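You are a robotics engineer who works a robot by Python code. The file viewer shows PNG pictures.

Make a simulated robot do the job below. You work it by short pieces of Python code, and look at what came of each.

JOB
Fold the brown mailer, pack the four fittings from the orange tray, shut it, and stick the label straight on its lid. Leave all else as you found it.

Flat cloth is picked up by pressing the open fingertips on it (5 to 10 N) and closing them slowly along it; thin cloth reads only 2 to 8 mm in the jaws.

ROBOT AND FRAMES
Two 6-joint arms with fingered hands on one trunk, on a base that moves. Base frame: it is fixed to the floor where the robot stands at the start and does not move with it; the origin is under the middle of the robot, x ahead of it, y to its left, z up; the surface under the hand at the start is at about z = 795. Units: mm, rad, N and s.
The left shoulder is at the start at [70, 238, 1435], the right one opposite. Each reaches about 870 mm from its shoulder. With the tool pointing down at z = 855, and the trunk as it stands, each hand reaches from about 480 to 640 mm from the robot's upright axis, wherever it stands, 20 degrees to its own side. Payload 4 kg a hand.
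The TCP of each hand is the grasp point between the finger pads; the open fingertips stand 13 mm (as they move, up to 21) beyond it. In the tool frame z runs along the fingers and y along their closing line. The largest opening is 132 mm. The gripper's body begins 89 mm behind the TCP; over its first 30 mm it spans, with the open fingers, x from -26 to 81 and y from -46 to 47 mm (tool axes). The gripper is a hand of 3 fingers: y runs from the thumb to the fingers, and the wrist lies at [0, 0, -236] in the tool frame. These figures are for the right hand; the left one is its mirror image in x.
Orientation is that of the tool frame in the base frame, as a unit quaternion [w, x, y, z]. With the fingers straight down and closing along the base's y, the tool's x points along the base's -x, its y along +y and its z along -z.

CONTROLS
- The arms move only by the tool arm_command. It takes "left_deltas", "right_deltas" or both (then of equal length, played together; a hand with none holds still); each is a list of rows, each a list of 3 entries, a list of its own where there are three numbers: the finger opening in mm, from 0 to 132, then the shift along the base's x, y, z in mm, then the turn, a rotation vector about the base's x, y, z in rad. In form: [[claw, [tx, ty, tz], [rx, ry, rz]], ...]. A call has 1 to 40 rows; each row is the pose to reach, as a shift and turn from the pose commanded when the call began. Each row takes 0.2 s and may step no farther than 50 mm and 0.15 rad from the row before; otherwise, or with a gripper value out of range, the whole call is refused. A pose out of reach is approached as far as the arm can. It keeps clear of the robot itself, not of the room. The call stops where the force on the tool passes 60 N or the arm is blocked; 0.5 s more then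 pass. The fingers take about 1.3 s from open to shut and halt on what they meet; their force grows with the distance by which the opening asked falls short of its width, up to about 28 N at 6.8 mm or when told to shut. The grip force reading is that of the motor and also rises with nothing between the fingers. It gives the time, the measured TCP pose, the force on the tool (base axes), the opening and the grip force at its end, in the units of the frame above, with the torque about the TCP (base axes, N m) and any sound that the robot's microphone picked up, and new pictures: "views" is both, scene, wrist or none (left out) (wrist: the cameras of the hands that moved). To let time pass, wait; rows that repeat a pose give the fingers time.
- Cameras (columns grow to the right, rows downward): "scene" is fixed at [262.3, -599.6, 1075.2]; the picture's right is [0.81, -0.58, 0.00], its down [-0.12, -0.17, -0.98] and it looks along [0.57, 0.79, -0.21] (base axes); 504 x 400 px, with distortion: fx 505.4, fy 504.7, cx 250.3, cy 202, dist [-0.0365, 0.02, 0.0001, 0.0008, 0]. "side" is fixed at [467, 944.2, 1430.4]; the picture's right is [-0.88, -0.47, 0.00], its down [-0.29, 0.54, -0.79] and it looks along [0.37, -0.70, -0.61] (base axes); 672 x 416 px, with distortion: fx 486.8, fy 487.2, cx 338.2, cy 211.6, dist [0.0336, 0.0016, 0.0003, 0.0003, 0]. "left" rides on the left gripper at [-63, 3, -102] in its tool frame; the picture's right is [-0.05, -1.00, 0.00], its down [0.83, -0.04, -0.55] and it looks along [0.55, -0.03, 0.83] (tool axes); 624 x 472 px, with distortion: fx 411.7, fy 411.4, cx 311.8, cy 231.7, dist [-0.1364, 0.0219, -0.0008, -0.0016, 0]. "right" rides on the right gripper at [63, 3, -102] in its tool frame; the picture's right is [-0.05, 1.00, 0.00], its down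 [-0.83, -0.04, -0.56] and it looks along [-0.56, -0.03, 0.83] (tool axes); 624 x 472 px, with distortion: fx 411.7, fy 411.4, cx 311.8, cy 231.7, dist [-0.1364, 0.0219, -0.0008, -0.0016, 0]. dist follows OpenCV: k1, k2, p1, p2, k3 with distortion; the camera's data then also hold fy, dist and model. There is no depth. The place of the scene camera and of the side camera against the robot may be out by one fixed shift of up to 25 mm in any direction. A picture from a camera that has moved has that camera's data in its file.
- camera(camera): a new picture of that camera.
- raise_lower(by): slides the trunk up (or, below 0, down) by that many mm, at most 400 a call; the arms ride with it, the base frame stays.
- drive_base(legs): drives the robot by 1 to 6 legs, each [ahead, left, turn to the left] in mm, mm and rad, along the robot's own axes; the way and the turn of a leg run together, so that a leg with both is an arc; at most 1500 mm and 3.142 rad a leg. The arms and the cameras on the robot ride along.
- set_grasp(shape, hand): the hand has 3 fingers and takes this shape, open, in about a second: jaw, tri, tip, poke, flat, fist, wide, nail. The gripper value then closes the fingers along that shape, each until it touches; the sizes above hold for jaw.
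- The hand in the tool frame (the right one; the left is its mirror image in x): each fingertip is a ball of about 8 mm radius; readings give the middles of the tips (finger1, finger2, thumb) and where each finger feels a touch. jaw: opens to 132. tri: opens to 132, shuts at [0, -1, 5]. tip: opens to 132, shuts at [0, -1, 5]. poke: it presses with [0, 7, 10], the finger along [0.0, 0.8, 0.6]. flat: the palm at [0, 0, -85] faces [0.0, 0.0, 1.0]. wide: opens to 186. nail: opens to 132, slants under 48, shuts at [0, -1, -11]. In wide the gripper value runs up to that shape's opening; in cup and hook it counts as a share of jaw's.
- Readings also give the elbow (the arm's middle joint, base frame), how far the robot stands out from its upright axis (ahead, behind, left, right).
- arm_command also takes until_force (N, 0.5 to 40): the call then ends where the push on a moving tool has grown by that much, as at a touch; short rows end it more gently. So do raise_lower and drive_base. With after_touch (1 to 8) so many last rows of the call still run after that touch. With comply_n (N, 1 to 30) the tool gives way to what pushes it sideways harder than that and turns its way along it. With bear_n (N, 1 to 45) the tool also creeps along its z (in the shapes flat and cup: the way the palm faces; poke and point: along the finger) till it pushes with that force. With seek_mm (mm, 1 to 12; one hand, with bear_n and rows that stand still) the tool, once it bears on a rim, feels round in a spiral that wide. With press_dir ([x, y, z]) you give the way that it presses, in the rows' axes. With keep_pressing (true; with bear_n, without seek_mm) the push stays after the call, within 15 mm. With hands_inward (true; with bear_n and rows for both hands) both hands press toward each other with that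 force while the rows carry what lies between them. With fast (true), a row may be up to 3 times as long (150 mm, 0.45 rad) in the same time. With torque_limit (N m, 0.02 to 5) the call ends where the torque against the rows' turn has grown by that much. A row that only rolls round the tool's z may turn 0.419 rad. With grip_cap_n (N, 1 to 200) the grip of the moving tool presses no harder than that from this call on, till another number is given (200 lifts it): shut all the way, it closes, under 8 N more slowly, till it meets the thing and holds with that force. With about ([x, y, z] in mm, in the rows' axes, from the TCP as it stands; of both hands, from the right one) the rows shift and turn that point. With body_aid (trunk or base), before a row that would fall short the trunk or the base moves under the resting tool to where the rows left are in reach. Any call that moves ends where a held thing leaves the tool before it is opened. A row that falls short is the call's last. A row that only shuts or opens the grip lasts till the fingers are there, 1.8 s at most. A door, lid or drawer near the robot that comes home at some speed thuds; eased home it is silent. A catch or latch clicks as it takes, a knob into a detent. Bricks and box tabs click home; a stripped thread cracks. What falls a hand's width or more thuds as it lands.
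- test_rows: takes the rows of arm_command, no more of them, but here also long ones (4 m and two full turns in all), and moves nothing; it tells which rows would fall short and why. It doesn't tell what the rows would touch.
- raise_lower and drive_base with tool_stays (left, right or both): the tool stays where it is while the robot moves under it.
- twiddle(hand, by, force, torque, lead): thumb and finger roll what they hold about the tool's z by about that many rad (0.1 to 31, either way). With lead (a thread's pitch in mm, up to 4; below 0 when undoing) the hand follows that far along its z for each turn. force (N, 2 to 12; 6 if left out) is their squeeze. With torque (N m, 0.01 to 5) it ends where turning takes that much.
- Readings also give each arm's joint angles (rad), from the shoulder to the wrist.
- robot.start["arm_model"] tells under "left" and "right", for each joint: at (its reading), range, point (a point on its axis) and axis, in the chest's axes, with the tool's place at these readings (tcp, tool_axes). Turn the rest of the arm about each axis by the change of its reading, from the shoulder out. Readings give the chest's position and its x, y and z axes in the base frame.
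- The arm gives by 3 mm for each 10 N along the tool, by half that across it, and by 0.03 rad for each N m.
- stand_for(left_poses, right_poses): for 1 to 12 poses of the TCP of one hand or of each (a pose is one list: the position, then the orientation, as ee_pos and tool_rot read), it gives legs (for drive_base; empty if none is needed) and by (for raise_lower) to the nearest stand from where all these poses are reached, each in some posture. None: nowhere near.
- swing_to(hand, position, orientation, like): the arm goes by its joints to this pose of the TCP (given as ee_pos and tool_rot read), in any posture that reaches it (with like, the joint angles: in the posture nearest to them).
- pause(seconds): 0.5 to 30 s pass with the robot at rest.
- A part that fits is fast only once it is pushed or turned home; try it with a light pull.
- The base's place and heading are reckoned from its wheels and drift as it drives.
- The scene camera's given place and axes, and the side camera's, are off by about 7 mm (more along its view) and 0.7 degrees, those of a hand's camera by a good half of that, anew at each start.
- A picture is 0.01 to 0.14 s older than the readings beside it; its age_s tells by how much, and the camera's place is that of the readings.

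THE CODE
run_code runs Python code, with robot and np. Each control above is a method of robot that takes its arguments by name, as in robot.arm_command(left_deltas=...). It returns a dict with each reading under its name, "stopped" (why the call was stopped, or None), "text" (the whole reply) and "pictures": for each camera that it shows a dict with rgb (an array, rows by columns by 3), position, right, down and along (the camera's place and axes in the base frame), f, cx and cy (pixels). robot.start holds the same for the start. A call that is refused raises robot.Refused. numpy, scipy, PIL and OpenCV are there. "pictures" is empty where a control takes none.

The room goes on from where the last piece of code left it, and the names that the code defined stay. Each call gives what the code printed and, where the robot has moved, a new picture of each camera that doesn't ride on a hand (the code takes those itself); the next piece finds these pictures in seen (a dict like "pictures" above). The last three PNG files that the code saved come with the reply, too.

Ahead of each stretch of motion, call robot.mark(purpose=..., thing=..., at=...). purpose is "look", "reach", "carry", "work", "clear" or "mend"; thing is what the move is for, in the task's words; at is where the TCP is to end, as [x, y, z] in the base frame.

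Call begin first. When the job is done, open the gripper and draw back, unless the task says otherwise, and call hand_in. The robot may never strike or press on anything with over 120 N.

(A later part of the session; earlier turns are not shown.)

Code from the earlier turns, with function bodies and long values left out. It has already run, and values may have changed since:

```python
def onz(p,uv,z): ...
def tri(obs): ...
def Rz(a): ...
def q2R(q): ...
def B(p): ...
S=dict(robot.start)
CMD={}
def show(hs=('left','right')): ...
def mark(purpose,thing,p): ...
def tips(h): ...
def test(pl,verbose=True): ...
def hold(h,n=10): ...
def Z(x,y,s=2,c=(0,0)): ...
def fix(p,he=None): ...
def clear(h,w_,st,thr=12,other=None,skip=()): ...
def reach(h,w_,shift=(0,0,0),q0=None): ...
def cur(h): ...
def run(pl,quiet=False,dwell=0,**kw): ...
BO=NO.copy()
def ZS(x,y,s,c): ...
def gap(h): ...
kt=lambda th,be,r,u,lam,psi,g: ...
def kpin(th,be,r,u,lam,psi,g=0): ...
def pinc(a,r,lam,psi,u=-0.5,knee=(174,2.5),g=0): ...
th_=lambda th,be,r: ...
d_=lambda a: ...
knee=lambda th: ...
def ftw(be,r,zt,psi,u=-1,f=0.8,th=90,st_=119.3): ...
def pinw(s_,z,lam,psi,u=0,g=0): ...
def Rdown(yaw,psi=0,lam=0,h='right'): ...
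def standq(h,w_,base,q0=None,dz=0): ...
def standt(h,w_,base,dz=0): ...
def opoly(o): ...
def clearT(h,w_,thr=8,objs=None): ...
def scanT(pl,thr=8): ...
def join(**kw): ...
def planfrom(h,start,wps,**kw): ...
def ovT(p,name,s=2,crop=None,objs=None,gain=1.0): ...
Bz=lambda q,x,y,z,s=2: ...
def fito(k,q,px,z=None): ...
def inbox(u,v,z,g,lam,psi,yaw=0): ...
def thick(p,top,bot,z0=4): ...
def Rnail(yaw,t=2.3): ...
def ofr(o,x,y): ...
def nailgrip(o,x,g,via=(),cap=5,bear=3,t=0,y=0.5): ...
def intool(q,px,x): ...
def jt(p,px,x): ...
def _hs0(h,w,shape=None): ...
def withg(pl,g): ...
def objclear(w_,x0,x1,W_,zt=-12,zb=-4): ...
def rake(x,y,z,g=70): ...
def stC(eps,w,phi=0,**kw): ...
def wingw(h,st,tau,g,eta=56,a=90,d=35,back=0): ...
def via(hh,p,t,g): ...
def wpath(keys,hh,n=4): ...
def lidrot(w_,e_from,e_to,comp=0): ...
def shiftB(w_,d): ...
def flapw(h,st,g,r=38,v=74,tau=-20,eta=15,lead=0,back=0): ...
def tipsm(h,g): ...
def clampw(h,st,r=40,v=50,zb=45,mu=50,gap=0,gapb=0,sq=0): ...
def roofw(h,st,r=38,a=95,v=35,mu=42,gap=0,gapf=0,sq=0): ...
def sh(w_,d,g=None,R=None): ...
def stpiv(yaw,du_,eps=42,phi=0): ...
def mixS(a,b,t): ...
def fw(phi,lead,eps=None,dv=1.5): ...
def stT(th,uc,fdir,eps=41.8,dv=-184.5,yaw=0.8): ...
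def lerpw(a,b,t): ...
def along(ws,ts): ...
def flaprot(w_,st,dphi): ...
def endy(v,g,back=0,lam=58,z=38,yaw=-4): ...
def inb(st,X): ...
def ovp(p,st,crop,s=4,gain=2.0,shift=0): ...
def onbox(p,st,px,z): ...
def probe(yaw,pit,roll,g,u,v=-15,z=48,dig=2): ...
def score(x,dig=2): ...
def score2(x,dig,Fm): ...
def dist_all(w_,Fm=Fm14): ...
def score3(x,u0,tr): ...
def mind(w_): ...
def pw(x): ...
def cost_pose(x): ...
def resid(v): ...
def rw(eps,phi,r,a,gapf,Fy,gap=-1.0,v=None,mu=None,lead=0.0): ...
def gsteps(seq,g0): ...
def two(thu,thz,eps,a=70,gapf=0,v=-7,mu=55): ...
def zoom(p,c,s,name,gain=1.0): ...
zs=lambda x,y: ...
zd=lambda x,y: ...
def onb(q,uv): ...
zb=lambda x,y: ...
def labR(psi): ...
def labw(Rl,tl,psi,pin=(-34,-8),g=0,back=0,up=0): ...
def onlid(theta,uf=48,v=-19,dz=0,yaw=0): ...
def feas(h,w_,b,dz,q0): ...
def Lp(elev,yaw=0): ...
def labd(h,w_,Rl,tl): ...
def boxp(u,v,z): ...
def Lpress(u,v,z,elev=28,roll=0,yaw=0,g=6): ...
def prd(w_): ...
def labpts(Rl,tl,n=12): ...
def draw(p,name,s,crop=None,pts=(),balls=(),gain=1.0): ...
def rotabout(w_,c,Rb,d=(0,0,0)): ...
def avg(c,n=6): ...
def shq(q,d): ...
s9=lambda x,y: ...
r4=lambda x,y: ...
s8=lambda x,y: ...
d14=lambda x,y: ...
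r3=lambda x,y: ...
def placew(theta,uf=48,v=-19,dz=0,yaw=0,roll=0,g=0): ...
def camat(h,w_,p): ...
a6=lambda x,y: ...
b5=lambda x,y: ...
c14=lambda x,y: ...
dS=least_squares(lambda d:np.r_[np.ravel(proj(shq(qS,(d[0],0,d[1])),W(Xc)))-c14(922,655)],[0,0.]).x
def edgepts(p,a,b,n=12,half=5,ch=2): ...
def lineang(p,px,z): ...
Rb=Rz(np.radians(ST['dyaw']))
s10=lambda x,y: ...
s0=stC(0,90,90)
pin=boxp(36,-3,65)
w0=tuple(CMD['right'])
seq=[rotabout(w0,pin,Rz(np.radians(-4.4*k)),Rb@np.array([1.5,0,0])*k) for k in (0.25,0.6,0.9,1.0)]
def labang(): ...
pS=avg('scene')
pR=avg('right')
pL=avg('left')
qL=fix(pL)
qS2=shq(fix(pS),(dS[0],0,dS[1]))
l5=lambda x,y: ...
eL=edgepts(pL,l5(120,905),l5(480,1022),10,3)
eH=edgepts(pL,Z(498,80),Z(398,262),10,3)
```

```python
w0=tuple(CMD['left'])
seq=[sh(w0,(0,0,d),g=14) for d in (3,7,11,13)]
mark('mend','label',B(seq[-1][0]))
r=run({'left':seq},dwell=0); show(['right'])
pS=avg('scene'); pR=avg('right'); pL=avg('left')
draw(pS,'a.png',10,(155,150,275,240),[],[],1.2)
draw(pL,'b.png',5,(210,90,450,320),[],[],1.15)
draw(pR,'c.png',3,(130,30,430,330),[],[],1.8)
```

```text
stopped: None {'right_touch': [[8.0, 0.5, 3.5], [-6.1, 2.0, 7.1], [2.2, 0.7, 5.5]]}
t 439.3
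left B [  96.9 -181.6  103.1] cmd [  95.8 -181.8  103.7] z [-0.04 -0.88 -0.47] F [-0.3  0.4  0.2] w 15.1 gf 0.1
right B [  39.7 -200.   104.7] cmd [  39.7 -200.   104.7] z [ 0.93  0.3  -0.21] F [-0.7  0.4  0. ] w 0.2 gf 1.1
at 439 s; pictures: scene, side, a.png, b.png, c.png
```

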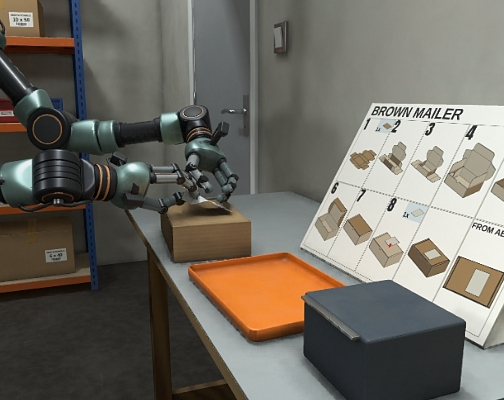

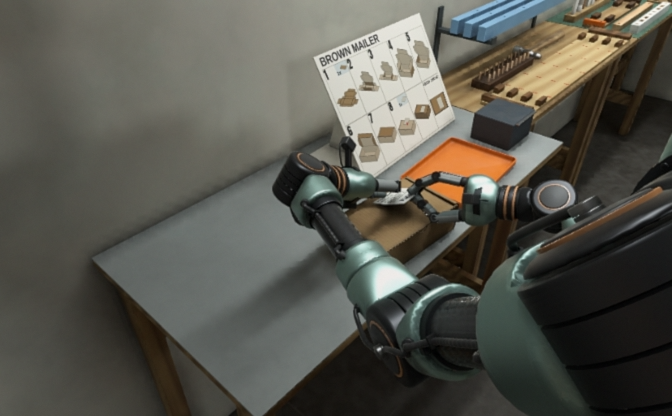

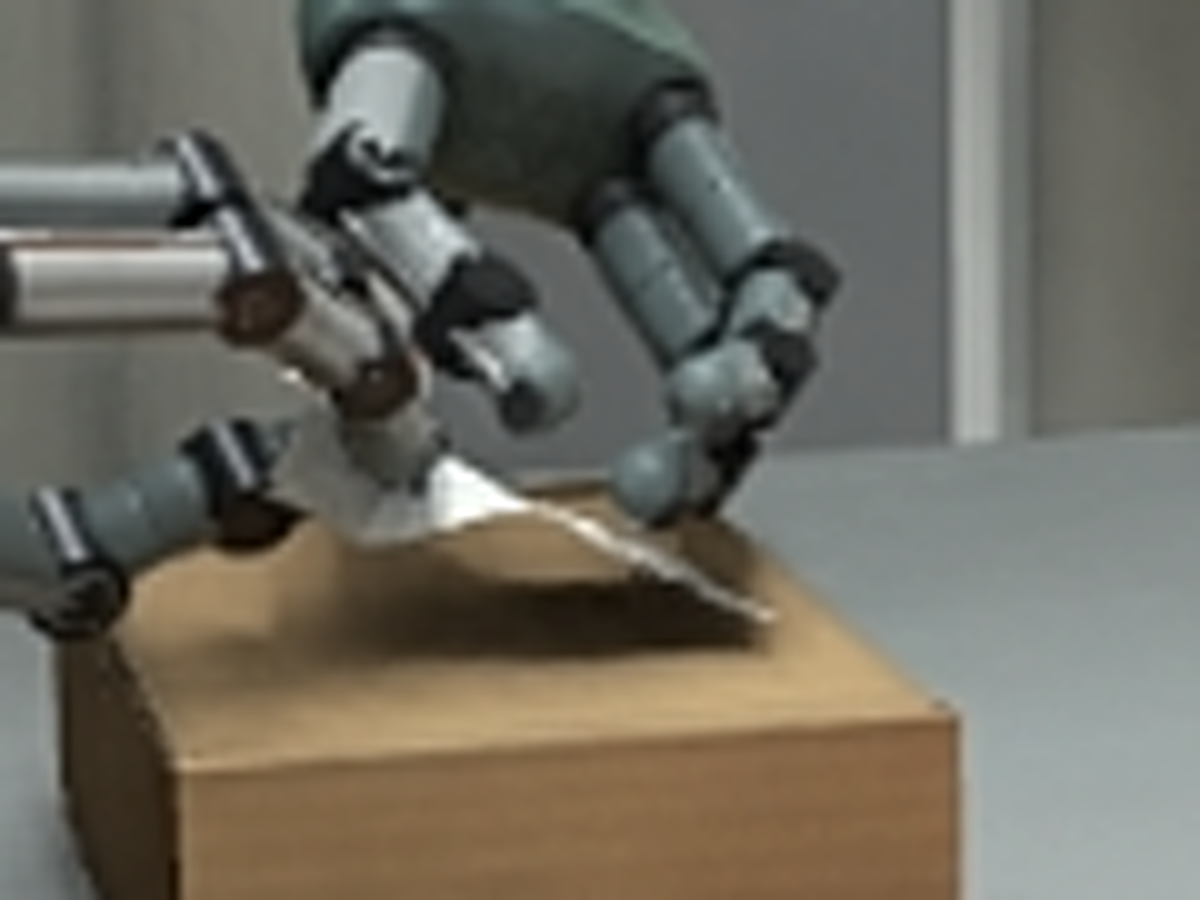

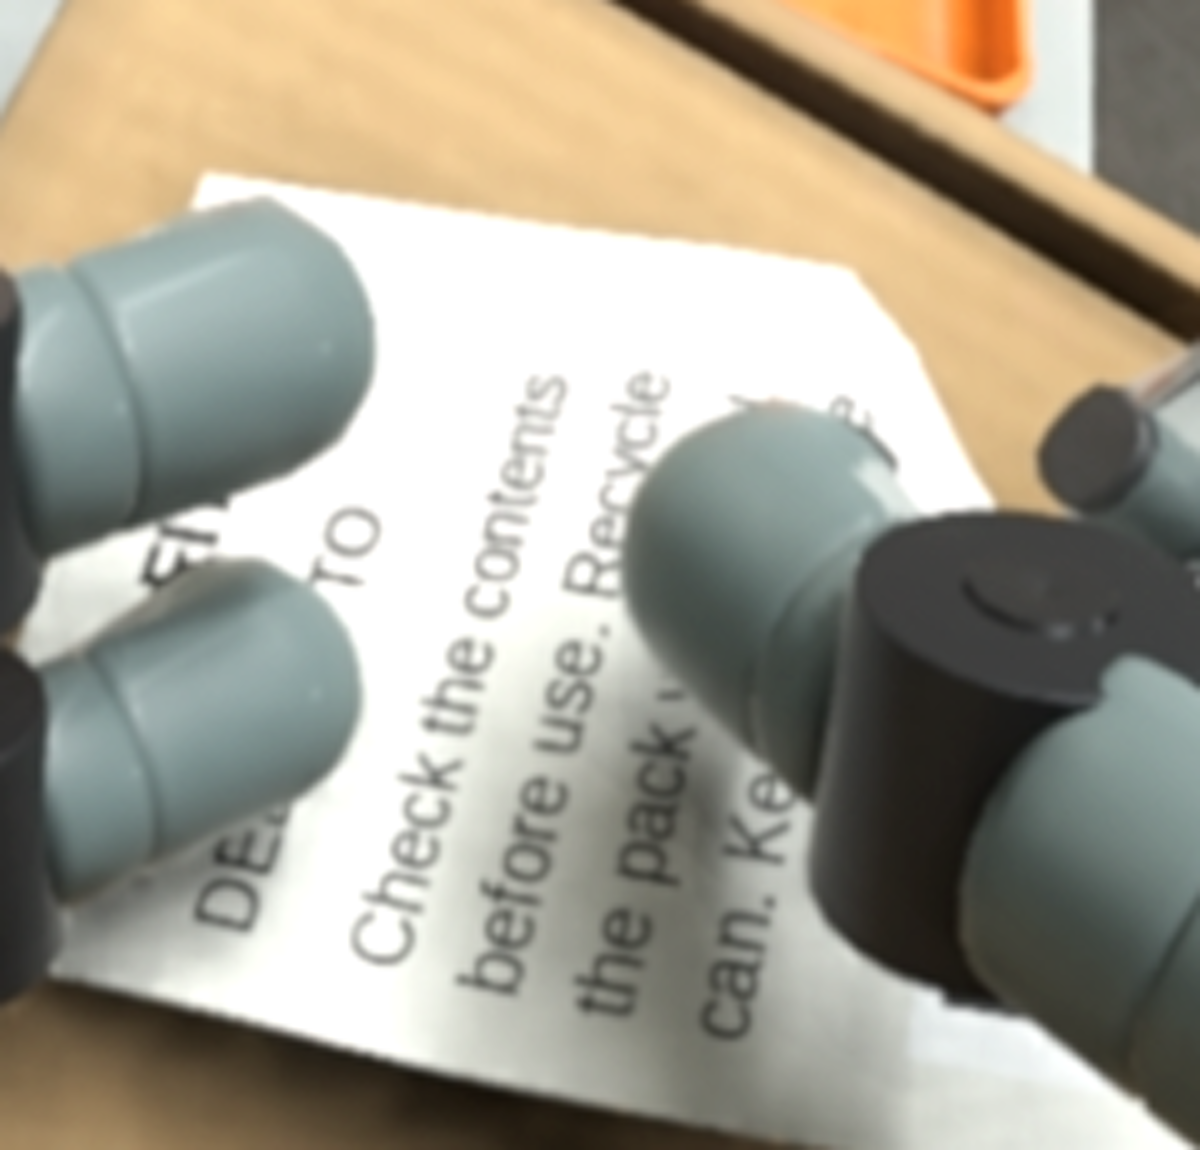

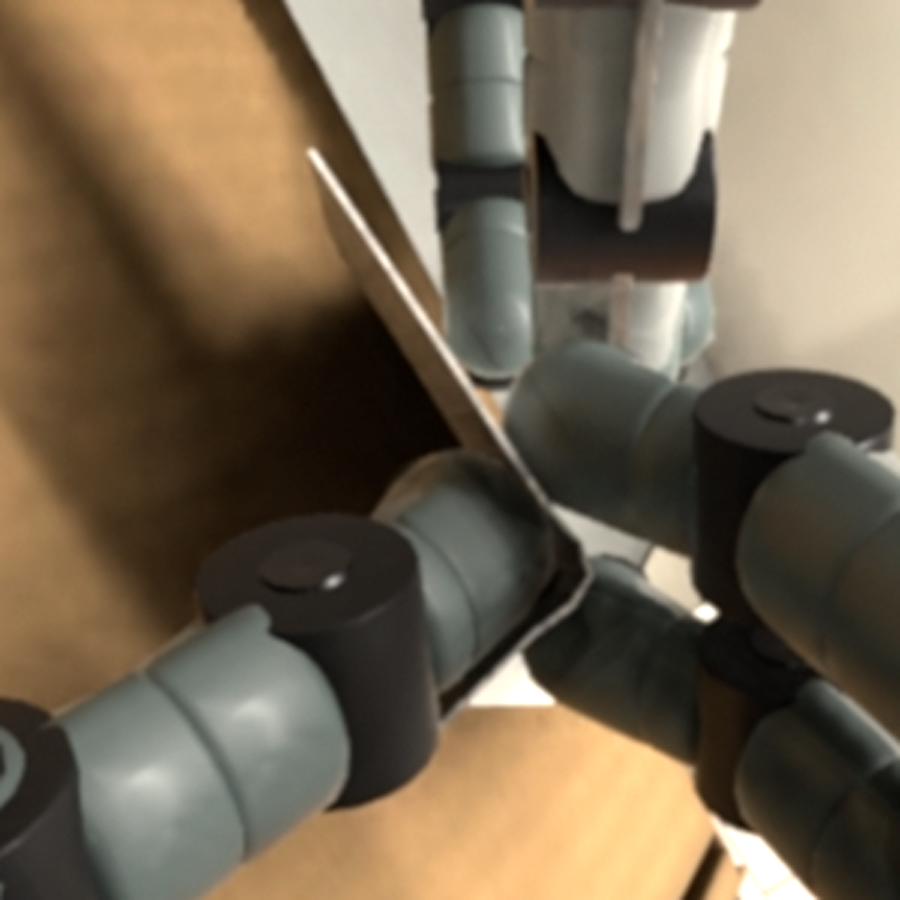

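```python
qL=fix(pL); qS2=shq(fix(pS),(dS[0],0,dS[1])); qR=fix(pR)
for k,o in dict(FR=[(qL,l5(205,173)),(qS2,s10(777,618))],RG=[(qL,l5(850,268)),(qS2,s10(530,508))]).items():
    X,e=tri(o); print(k,inb(s0,B(X))+[0,0,1.5],np.round(e,1))
for px,zs_ in ((l5(20,630),(65.3,67,69)),(l5(55,978),(65.3,68,70)),(l5(800,1143),(85,90,95))):
    print([(inb(s0,B(onz(qL,px,BO[2]+z)))+[0,0,1.5]).tolist() for z in zs_])
draw(pL,'b.png',2,None,[boxp(47,14,64.7),boxp(47,-52,64.7)],[],1.0)
print([inb(s0,t) for t in tips('right')],[inb(s0,t) for t in tips('left')])
```

```text
FR [ 50.9 -48.4  70. ] [0.2 0.2]
RG [  5.8 -47.7  93.2] [0.7 0.7]
[[50.1, -7.8, 65.3], [50.2, -6.9, 67.0], [50.2, -5.8, 69.0]]
[[39.5, 14.8, 65.3], [39.8, 15.7, 68.0], [40.0, 16.5, 70.0]]
[[-5.5, 14.5, 85.0], [-2.8, 16.6, 90.0], [0.0, 18.7, 95.0]]
[array([-24.1, -15. , 113.2]), array([-20.3, -35.3, 101.6]), array([-29.3, -20. ,  97.2])] [array([ 45.1, -10.2, 103.6]), array([34.2,  0.4, 84.2]), array([ 12.1, -10.5, 106. ])]
at 439 s; pictures: b.png
```

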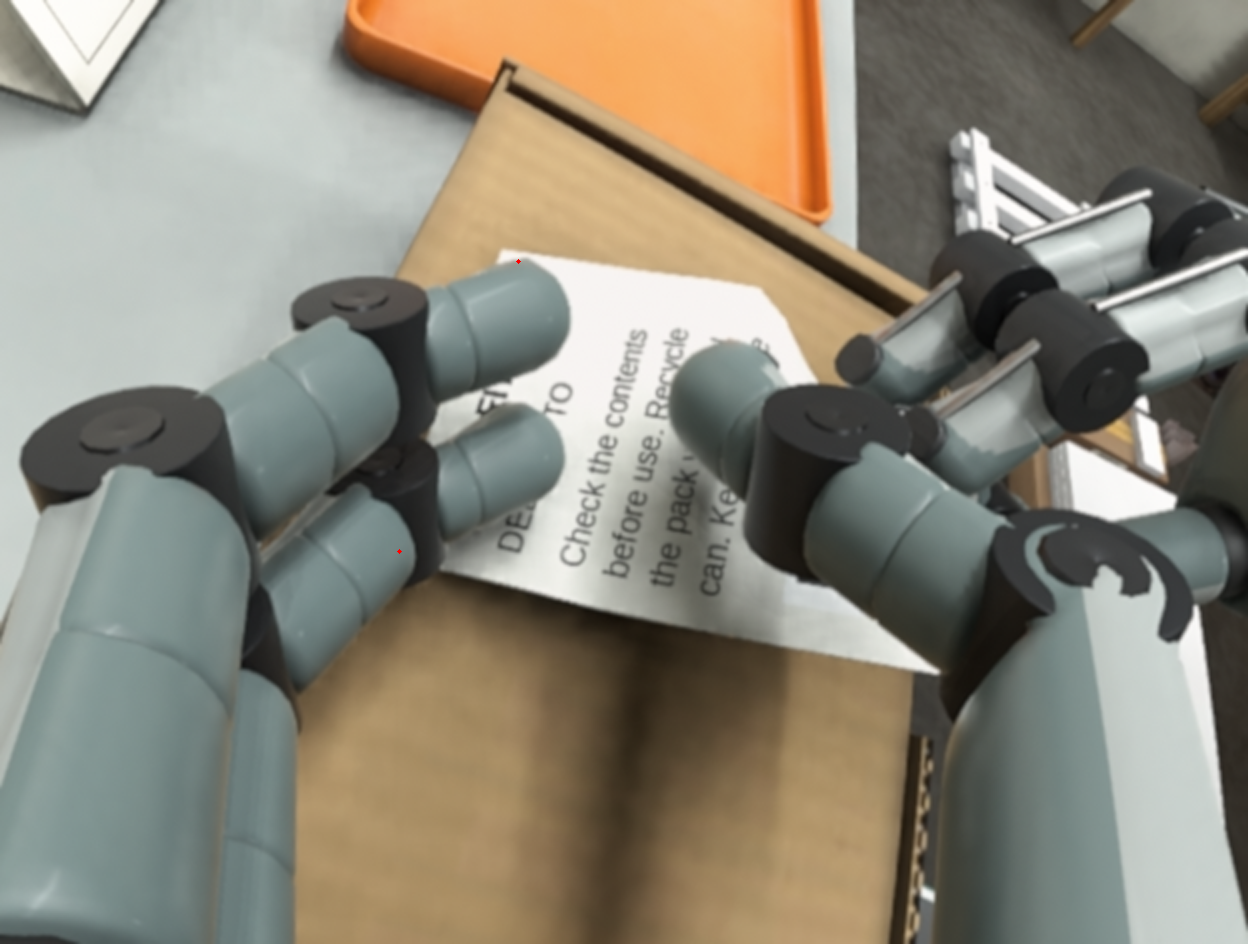

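```python
seq=[Lpress(u,v,z,elev=27,roll=-25,g=14) for u,v,z in [(36,-6,86),(37.5,-13,85),(38,-16,81),(38,-16,77),(38,-16,73.5),(38,-16,70),(38,-16,67),(38,-16,65)]]
print([clear('left',seq[i],stC(-1.5,90,90),14,cur('right')) for i in (2,4)],reach('left',seq[-1]))
mark('work','label',B(seq[4][0]))
r=run({'left':seq},until_force=6)
print(S['left_touch'],[inb(s0,t) for t in tips('left')])
pS=avg('scene'); pR=avg('right'); pL=avg('left')
draw(pS,'a.png',10,(155,150,275,240),[],[],1.2)
draw(pL,'b.png',5,(210,110,450,340),[],[],1.15)
draw(pR,'c.png',3,(130,30,430,330),[],[],1.8)
```

```text
[{'Bk': (14, 'f2_1'), 'lid': (8, 'f2_0tip'), 'other': (14, 'th_1', 'f1_0tip')}, {'Bk': (7, 'f2_1'), 'lid': (1, 'f2_0tip'), 'other': (12, 'th_1', 'f1_0tip')}] ([0.63, -0.18, 0.0, 0.95, 0.94, -1.33, 0.57], 0, np.float64(0.22))
stopped: stopped in row 8 (left hand): the force on the tool changed by as much as was asked; the commanded pose now lies on the row's line, as far along as the tool got {'left_touch': [None, [17.8, 34.6, -5.3], None], 'right_touch': [[9.1, 0.2, 2.9], [-6.2, 1.0, 6.2], [3.0, 0.6, 6.1]], 'stopped in row 8 (left hand)': "the force on the tool changed by as much as was asked; the commanded pose now lies on the row's line, as far along as the tool got"}
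t 441.5
left B [  99.  -198.5   91.4] cmd [  99.1 -198.1   82.6] z [-0.04 -0.89 -0.45] F [-1.3 -0.3  2.8] w 15.1 gf 0.0
[None, [17.8, 34.6, -5.3], None] [array([ 47.9, -26.9,  92. ]), array([ 36.5, -16.6,  73.1]), array([ 14.9, -27.2,  94.5])]
at 442 s; pictures: scene, side, a.png, b.png, c.png
```

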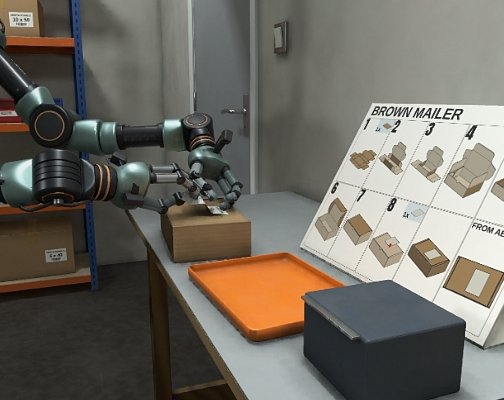

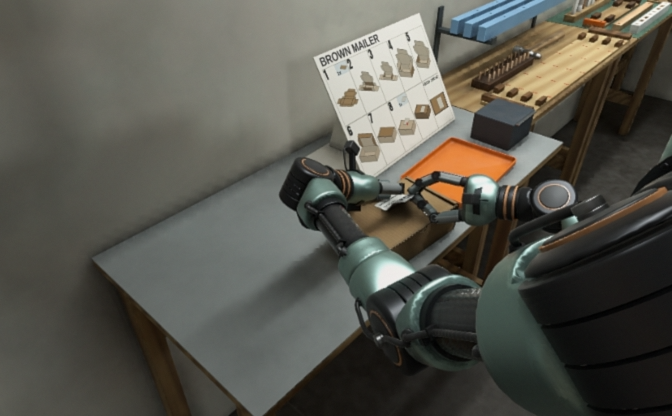

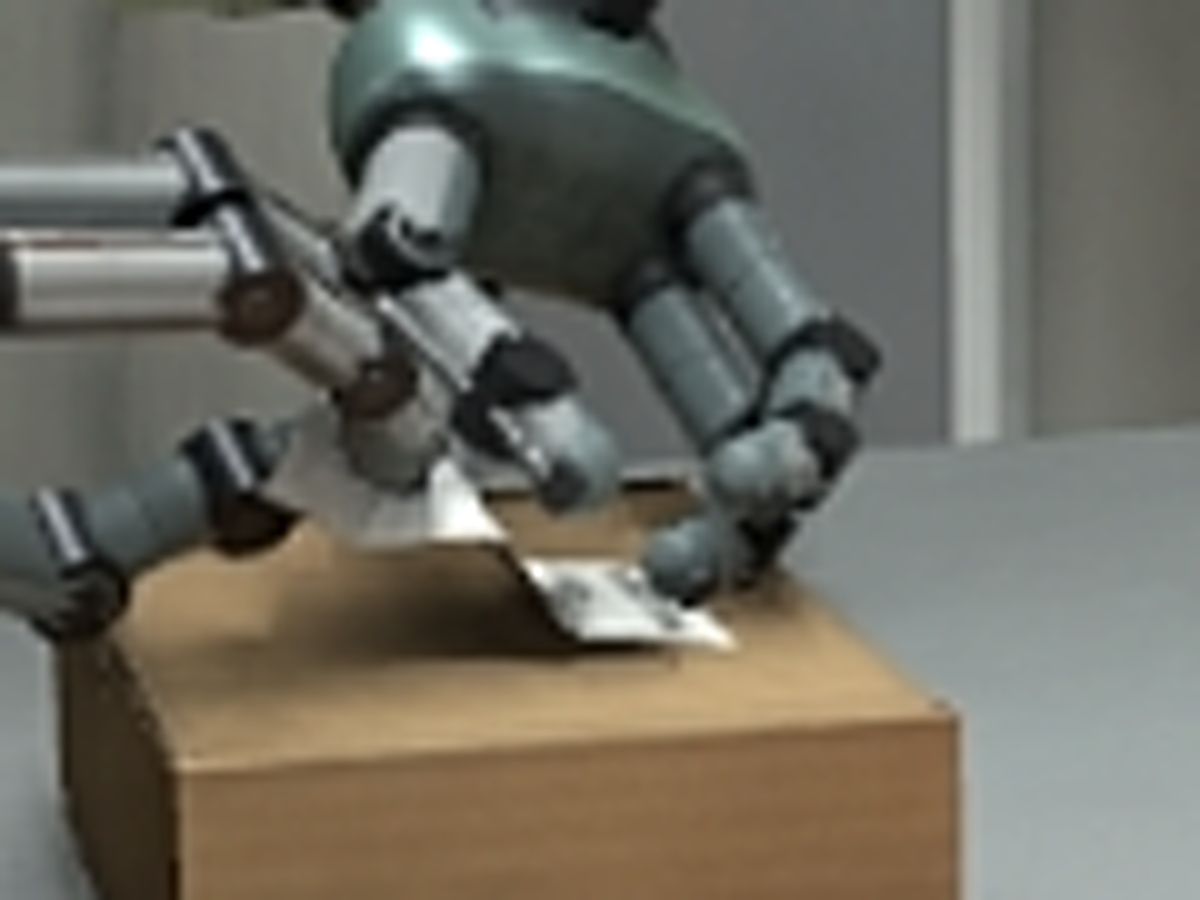

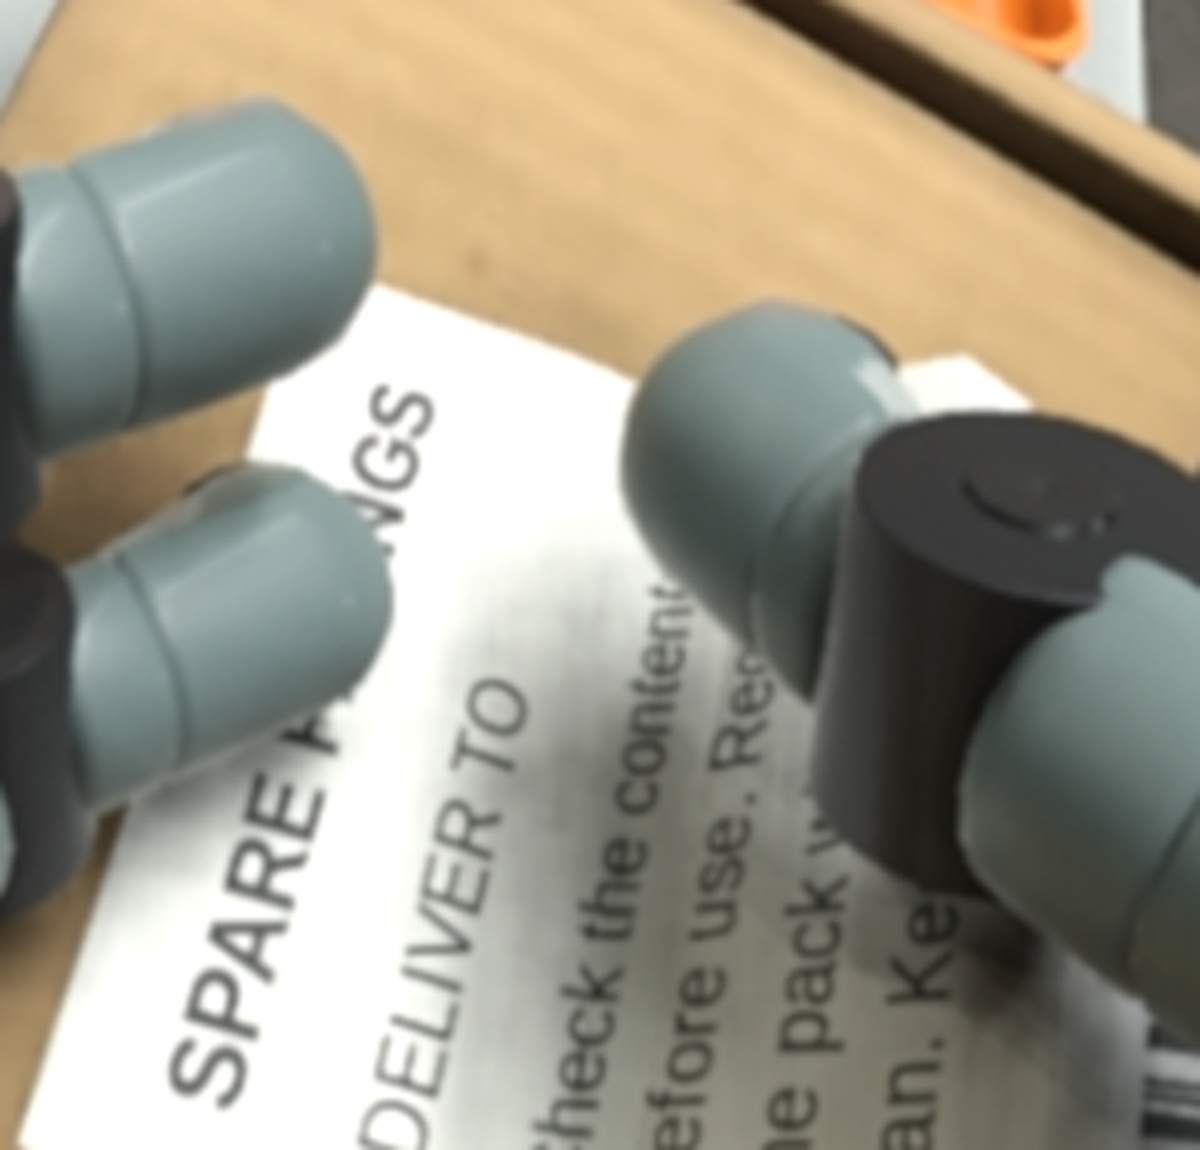

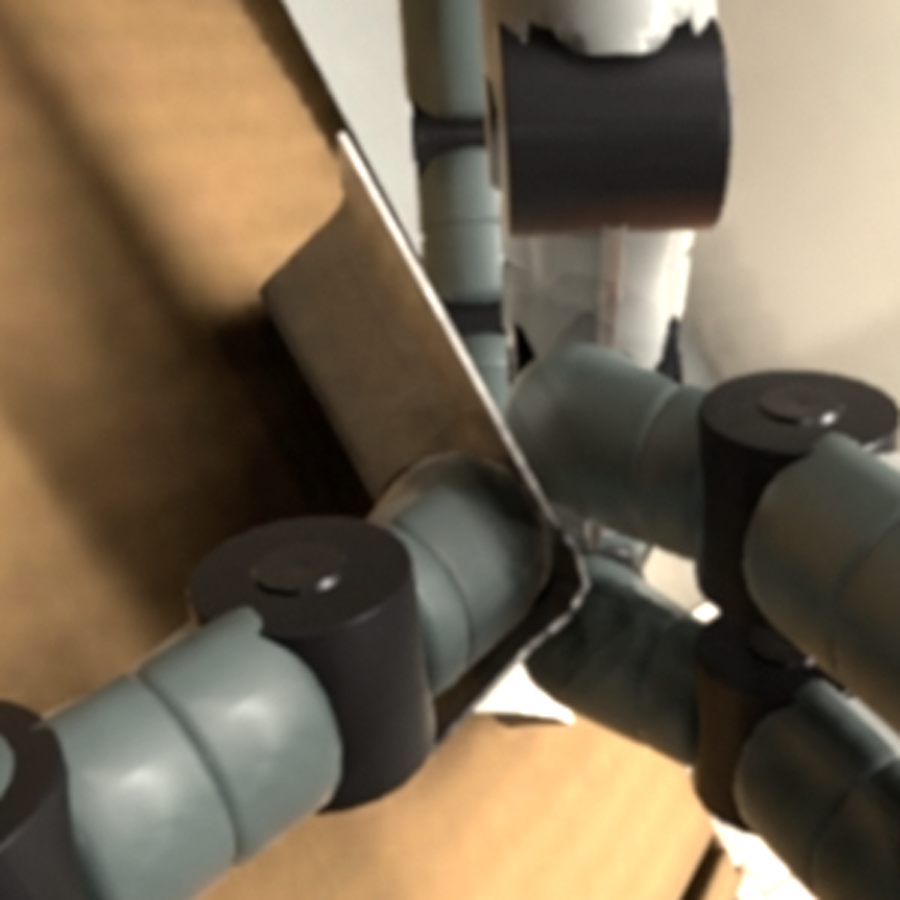

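```python
l5=lambda x,y:np.array(ZS(x,y,5,(210,110)))
e1_=edgepts(pL,l5(30,1110),l5(120,845),8,3); e2_=edgepts(pL,l5(248,445),l5(266,395),4,2.5)
print('far edge',lineang(pL,np.vstack([e1_,e2_]),65.3),lineang(pL,e1_,65.3))
print('right edge',lineang(pL,edgepts(pL,l5(390,288),l5(620,375),8,3),65.8))
draw(pL,'b.png',2,None,[boxp(47,14,64.7),boxp(47,-52,64.7)],[],1.0)
Rt=q2R(S['left_tool_rot']); print('touch',inb(s0,B(np.array(S['left_ee_pos'])+Rt@np.array(S['left_touch'][1]))))
```

```text
far edge (array([41.3, -5.7]), np.float64(1.04), np.float64(0.02)) (array([41. ,  7.9]), np.float64(0.97), np.float64(0.02))
right edge (array([ 26.9, -48.9]), np.float64(6.96), np.float64(0.09))
touch [52.9 -1.5 64.8]
at 442 s; pictures: b.png
```

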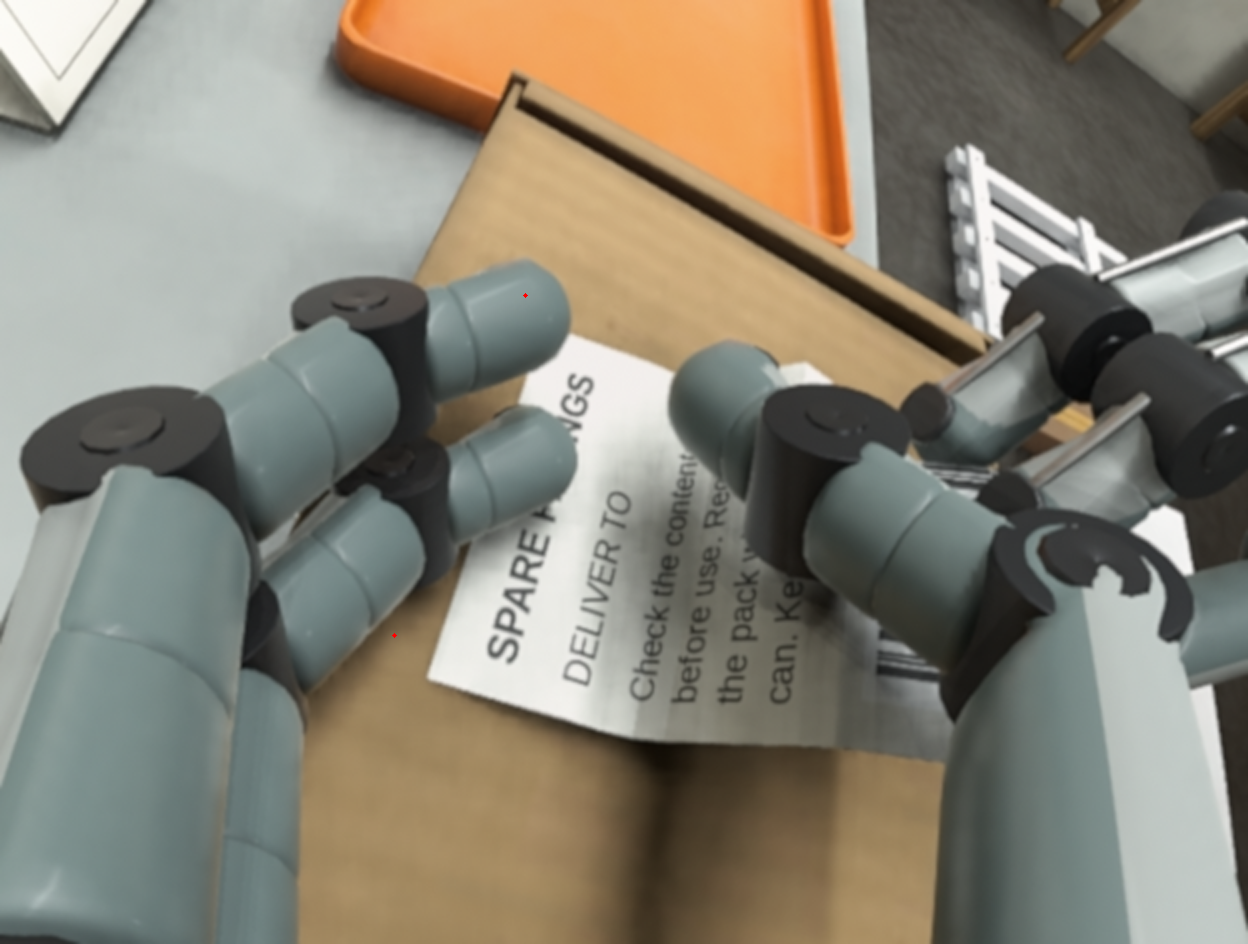

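```python
print(inb(s0,B(CMD['left'][0]+CMD['left'][1]@tipsm('left',14)[1])))
cL=inb(s0,B(CMD['left'][0]+CMD['left'][1]@tipsm('left',14)[1]))+[0,0,1.5]
sL=[Lpress(cL[0]+du_,cL[1]+dv_,cL[2]+dz_,elev=27,roll=ro,g=14) for du_,dv_,dz_,ro in [(0,0,2,-22),(1,-1.5,2.8,-18),(2.5,-4,2.5,-15),(3.5,-5.5,1.5,-14),(3.5,-5.5,-0.5,-14)]]
w0=tuple(CMD['right']); sR=[sh(w0,Rb@np.array([6.5,-5.5,0])*k,g=0) for k in (0.05,0.35,0.75,1,1)]
print(clear('left',sL[-1],stC(-1.5,90,90),14,sR[-1]),clear('right',sR[-1],stC(-1.5,90,90),14),reach('left',sL[-1]))
mark('work','label',B(sL[-1][0]))
r=run({'left':sL,'right':sR})
hold('left',6)
print(S['left_touch'],[inb(s0,t) for t in tips('left')])
pS=avg('scene'); pR=avg('right'); pL=avg('left')
draw(pS,'a.png',10,(155,150,275,240),[],[],1.2)
draw(pL,'b.png',4,(180,130,480,400),[boxp(47,14,64.7),boxp(47,-52,64.7)],[],1.1)
```

```text
[ 38.1 -16.6  71.8]
{'Bk': (6, 'f2_1'), 'lid': (0, 'f2_0tip'), 'other': (10, 'th_1', 'f1_0tip')} {'F': (9, 'th_2'), 'lid': (14, 'th_2')} ([0.63, -0.19, 0.0, 0.95, 0.93, -1.33, 0.39], 0, np.float64(0.21))
stopped: None {'left_touch': [None, [15.8, 13.8, 14.7], [8.6, -31.6, -10.8]], 'right_touch': [[9.1, 0.7, 2.0], [-5.4, 2.2, 6.1], [1.9, -0.2, 6.5]]}
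t 443.0
left B [  99.  -203.    87.9] cmd [  99.4 -203.3   88.6] z [-0.03 -0.89 -0.45] F [ 1.4 -0.4  3.1] w 15.1 gf 0.0
right B [  47.9 -205.1  104.1] cmd [  45.5 -205.7  105.2] z [ 0.93  0.3  -0.21] F [-0.2  0.7 -0.4] w 0.2 gf 1.3
{'left_mean force': [0.92, -0.73, 4.15], 'left_still pressing with': 6, 'left_touch': [None, [16.2, 13.8, 14.1], None], 'right_mean force': [0.06, -0.48, -0.46], 'right_touch': [[10.2, 1.3, 2.4], None, [2.8, -0.1, 7.4]]} None
left B [  99.  -203.3   87.7] cmd [  98.8 -203.7   86.6] z [-0.03 -0.89 -0.45] F [1.2 0.5 5.9] w 15.5 gf 0.1
[None, [16.2, 13.8, 14.1], None] [array([ 46.7, -33.2,  91.6]), array([ 39.9, -22. ,  71. ]), array([ 13.9, -30.6,  88.1])]
at 444 s; pictures: scene, side, a.png, b.png
```

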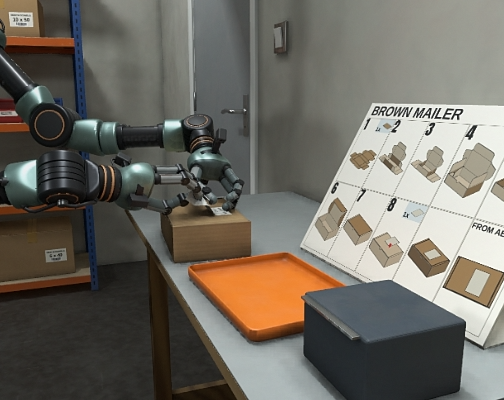

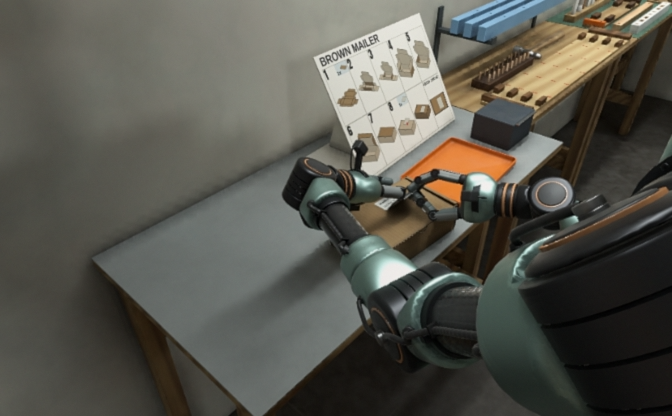

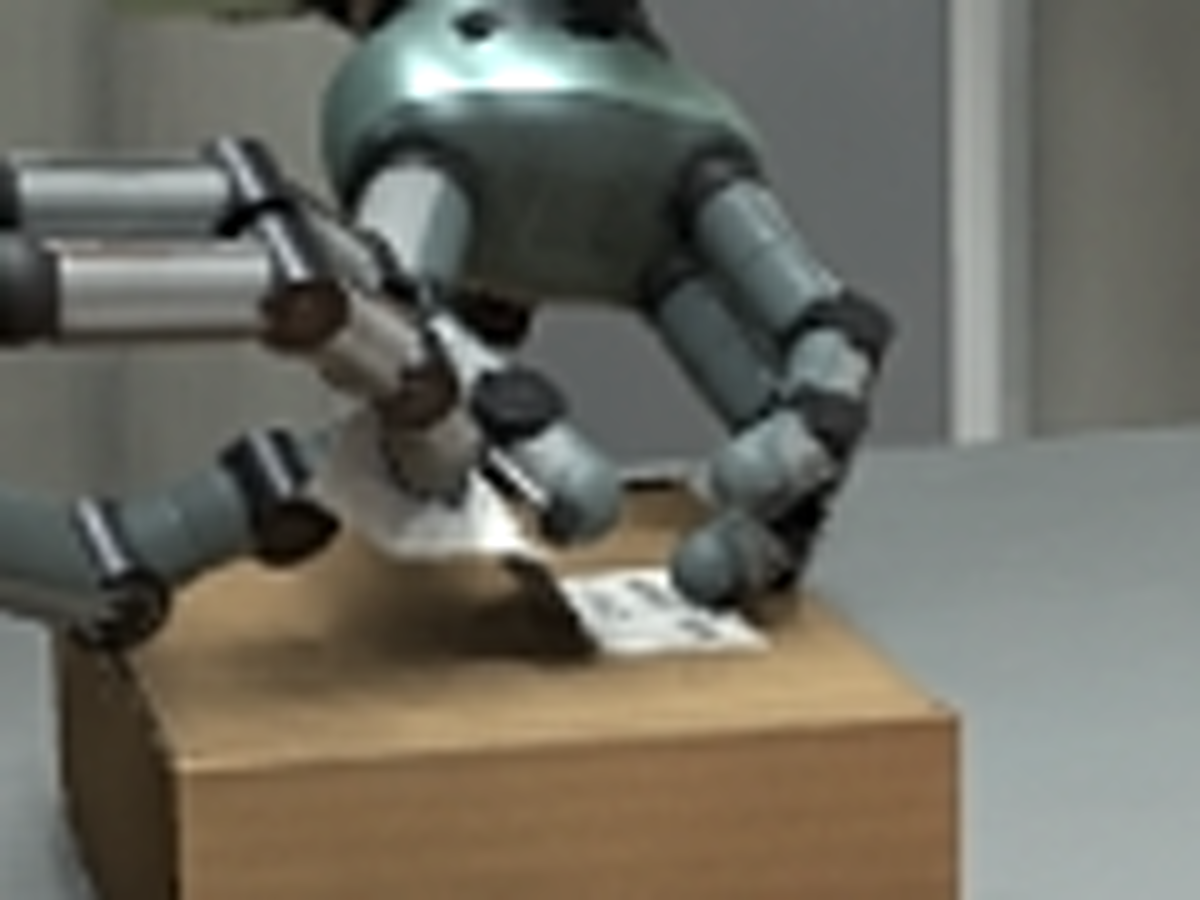

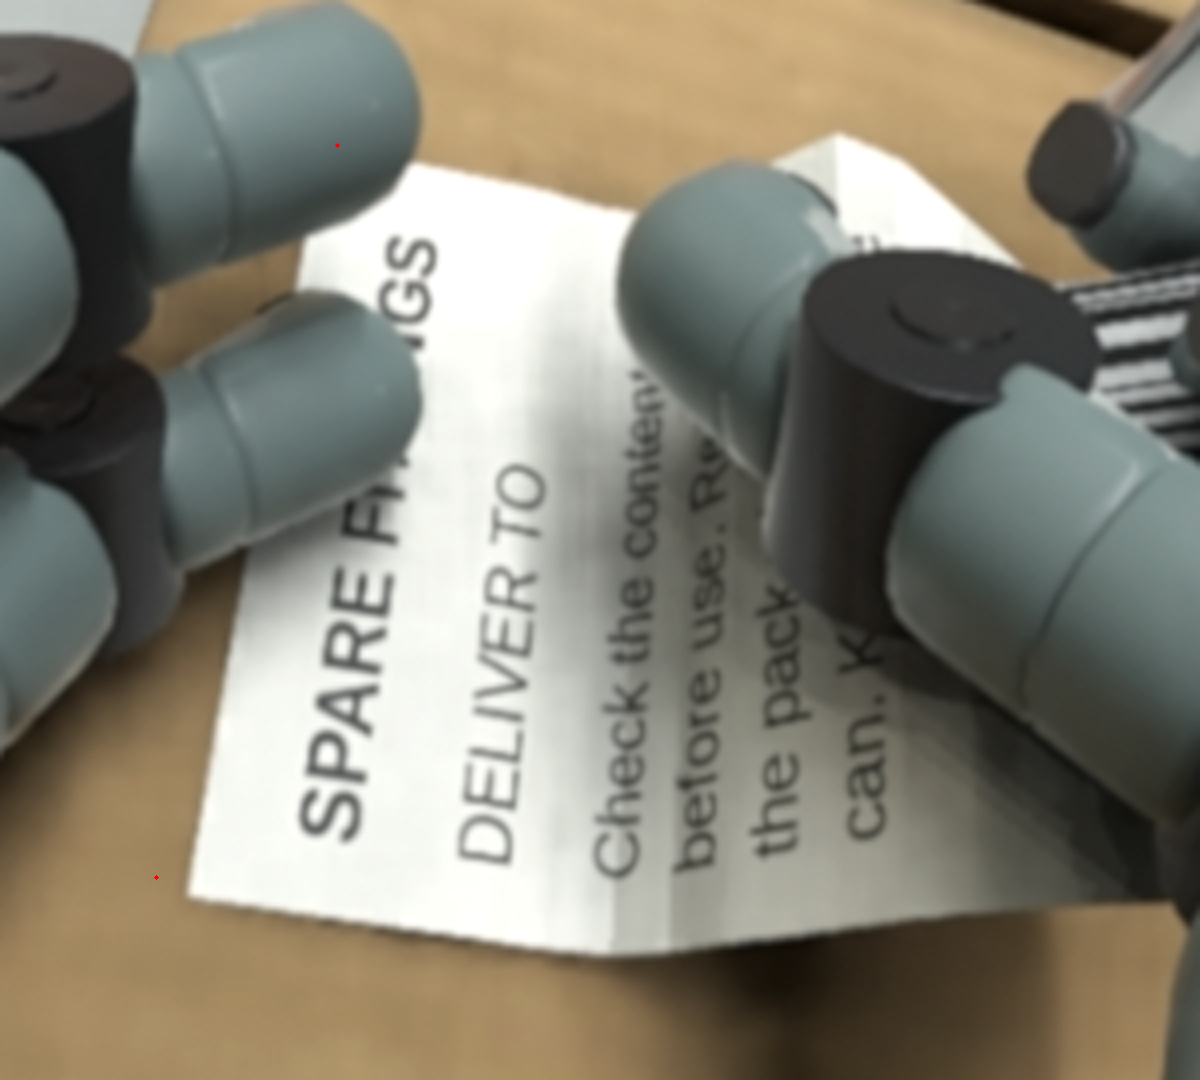

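```python
l4=lambda x,y:np.array(ZS(x,y,4,(180,130)))
e1_=edgepts(pL,l4(193,870),l4(228,660),8,3); e2_=edgepts(pL,l4(296,285),l4(302,250),4,2.5)
print('far edge',lineang(pL,np.vstack([e1_,e2_]),65.3),lineang(pL,e1_,65.3))
print('left edge',lineang(pL,edgepts(pL,l4(210,899),l4(560,950),8,3),65.3))
print('right edge',lineang(pL,edgepts(pL,l4(425,164),l4(590,203),8,3),65.3))
draw(pL,'b.png',2,None,[boxp(66.5,v,64.5) for v in range(-100,-30,10)],[],1.0)
draw(pR,'c.png',2,None,[],[],1.5)
```

```text
far edge (array([46. , -9.1]), np.float64(3.14), np.float64(0.02)) (array([45.2,  5.3]), np.float64(3.19), np.float64(0.03))
left edge (array([30.4, 14.2]), np.float64(2.9), np.float64(0.04))
right edge (array([ 31.3, -52.5]), np.float64(2.75), np.float64(0.1))
at 444 s; pictures: b.png, c.png
```

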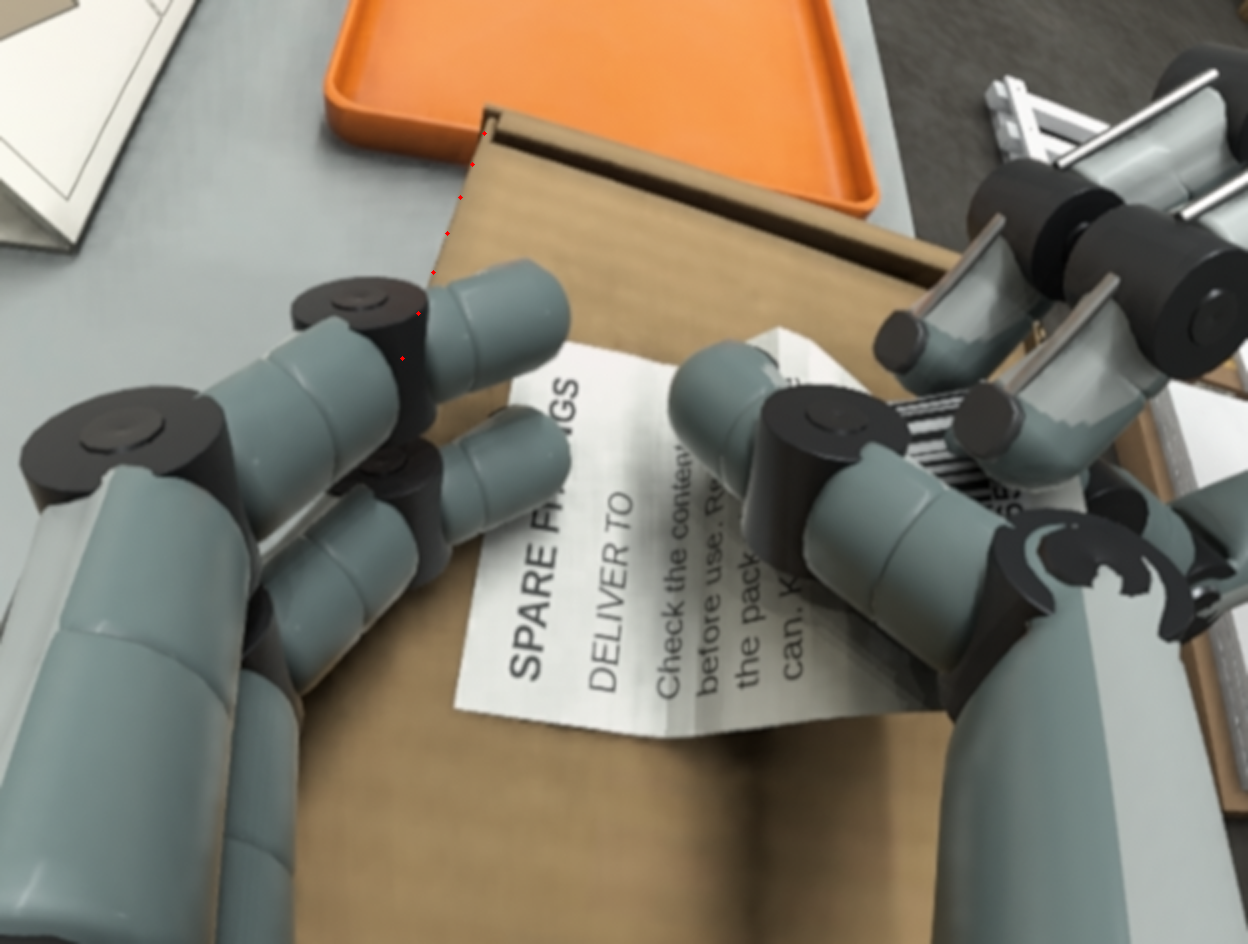

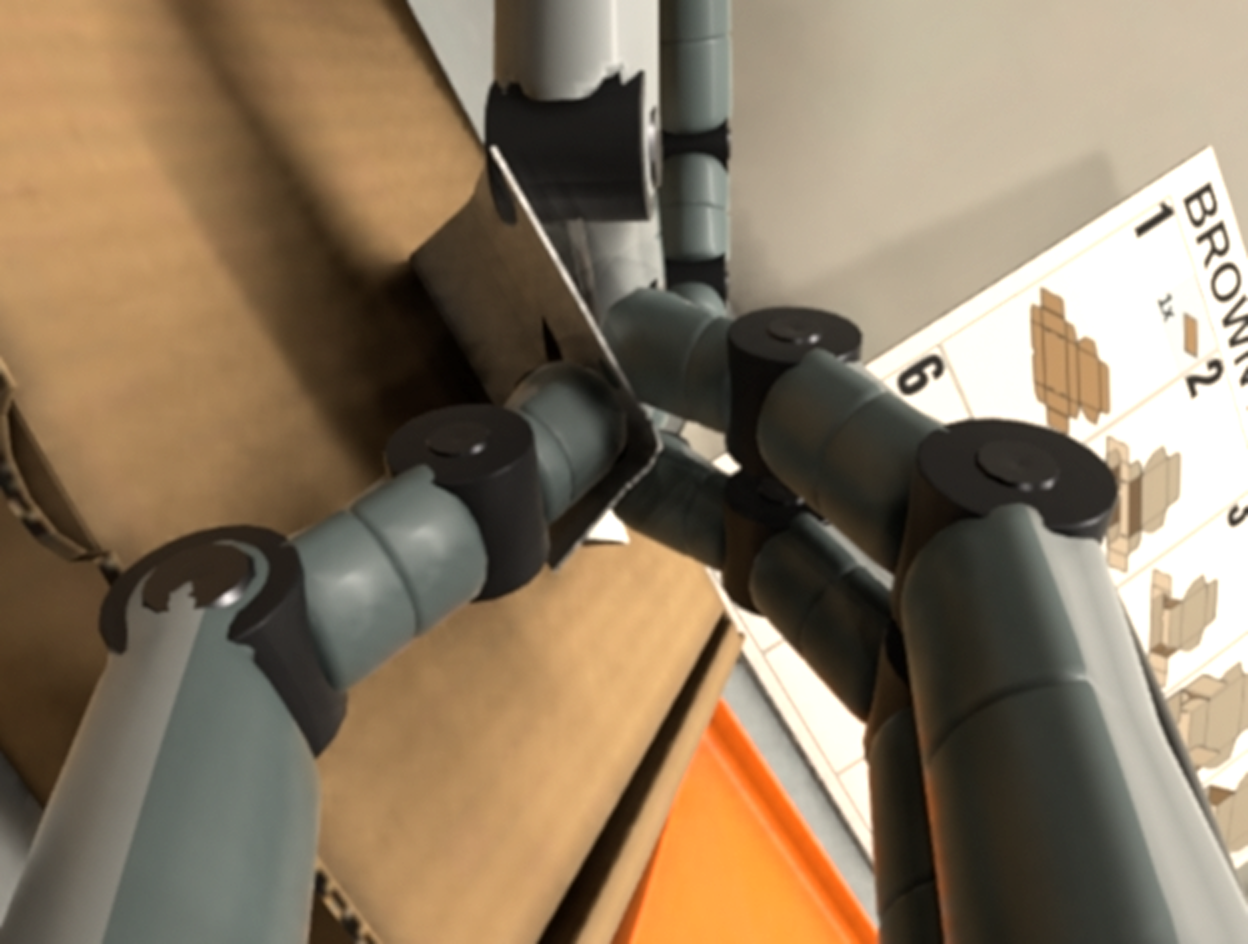

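```python
pin=boxp(41,-22,65); wl0=tuple(CMD['left']); wr0=tuple(CMD['right'])
K=[(0,2.2),(0.25,3.6),(0.65,3.8),(1,3.2),(1,1.2)]
sL=[rotabout(wl0,pin,Rz(np.radians(-3.0*k)),(0,0,dz)) for k,dz in K]
sR=[rotabout(wr0,pin,Rz(np.radians(-3.0*k))) for k,dz in K]
print(reach('right',sR[-1]),reach('left',sL[-1]),test({'left':sL,'right':sR}),S['right_joint angles'])
```

```text
([-0.14, -0.21, 0.0, 1.85, 0.78, -0.63, -0.47], 0, np.float64(0.19)) ([0.68, -0.18, 0.0, 0.88, 0.95, -1.36, 0.34], 0, np.float64(0.22)) True [-0.129, -0.15, 0.0, 1.857, 0.853, -0.668, -0.478]
at 444 s; pictures: scene, side
```

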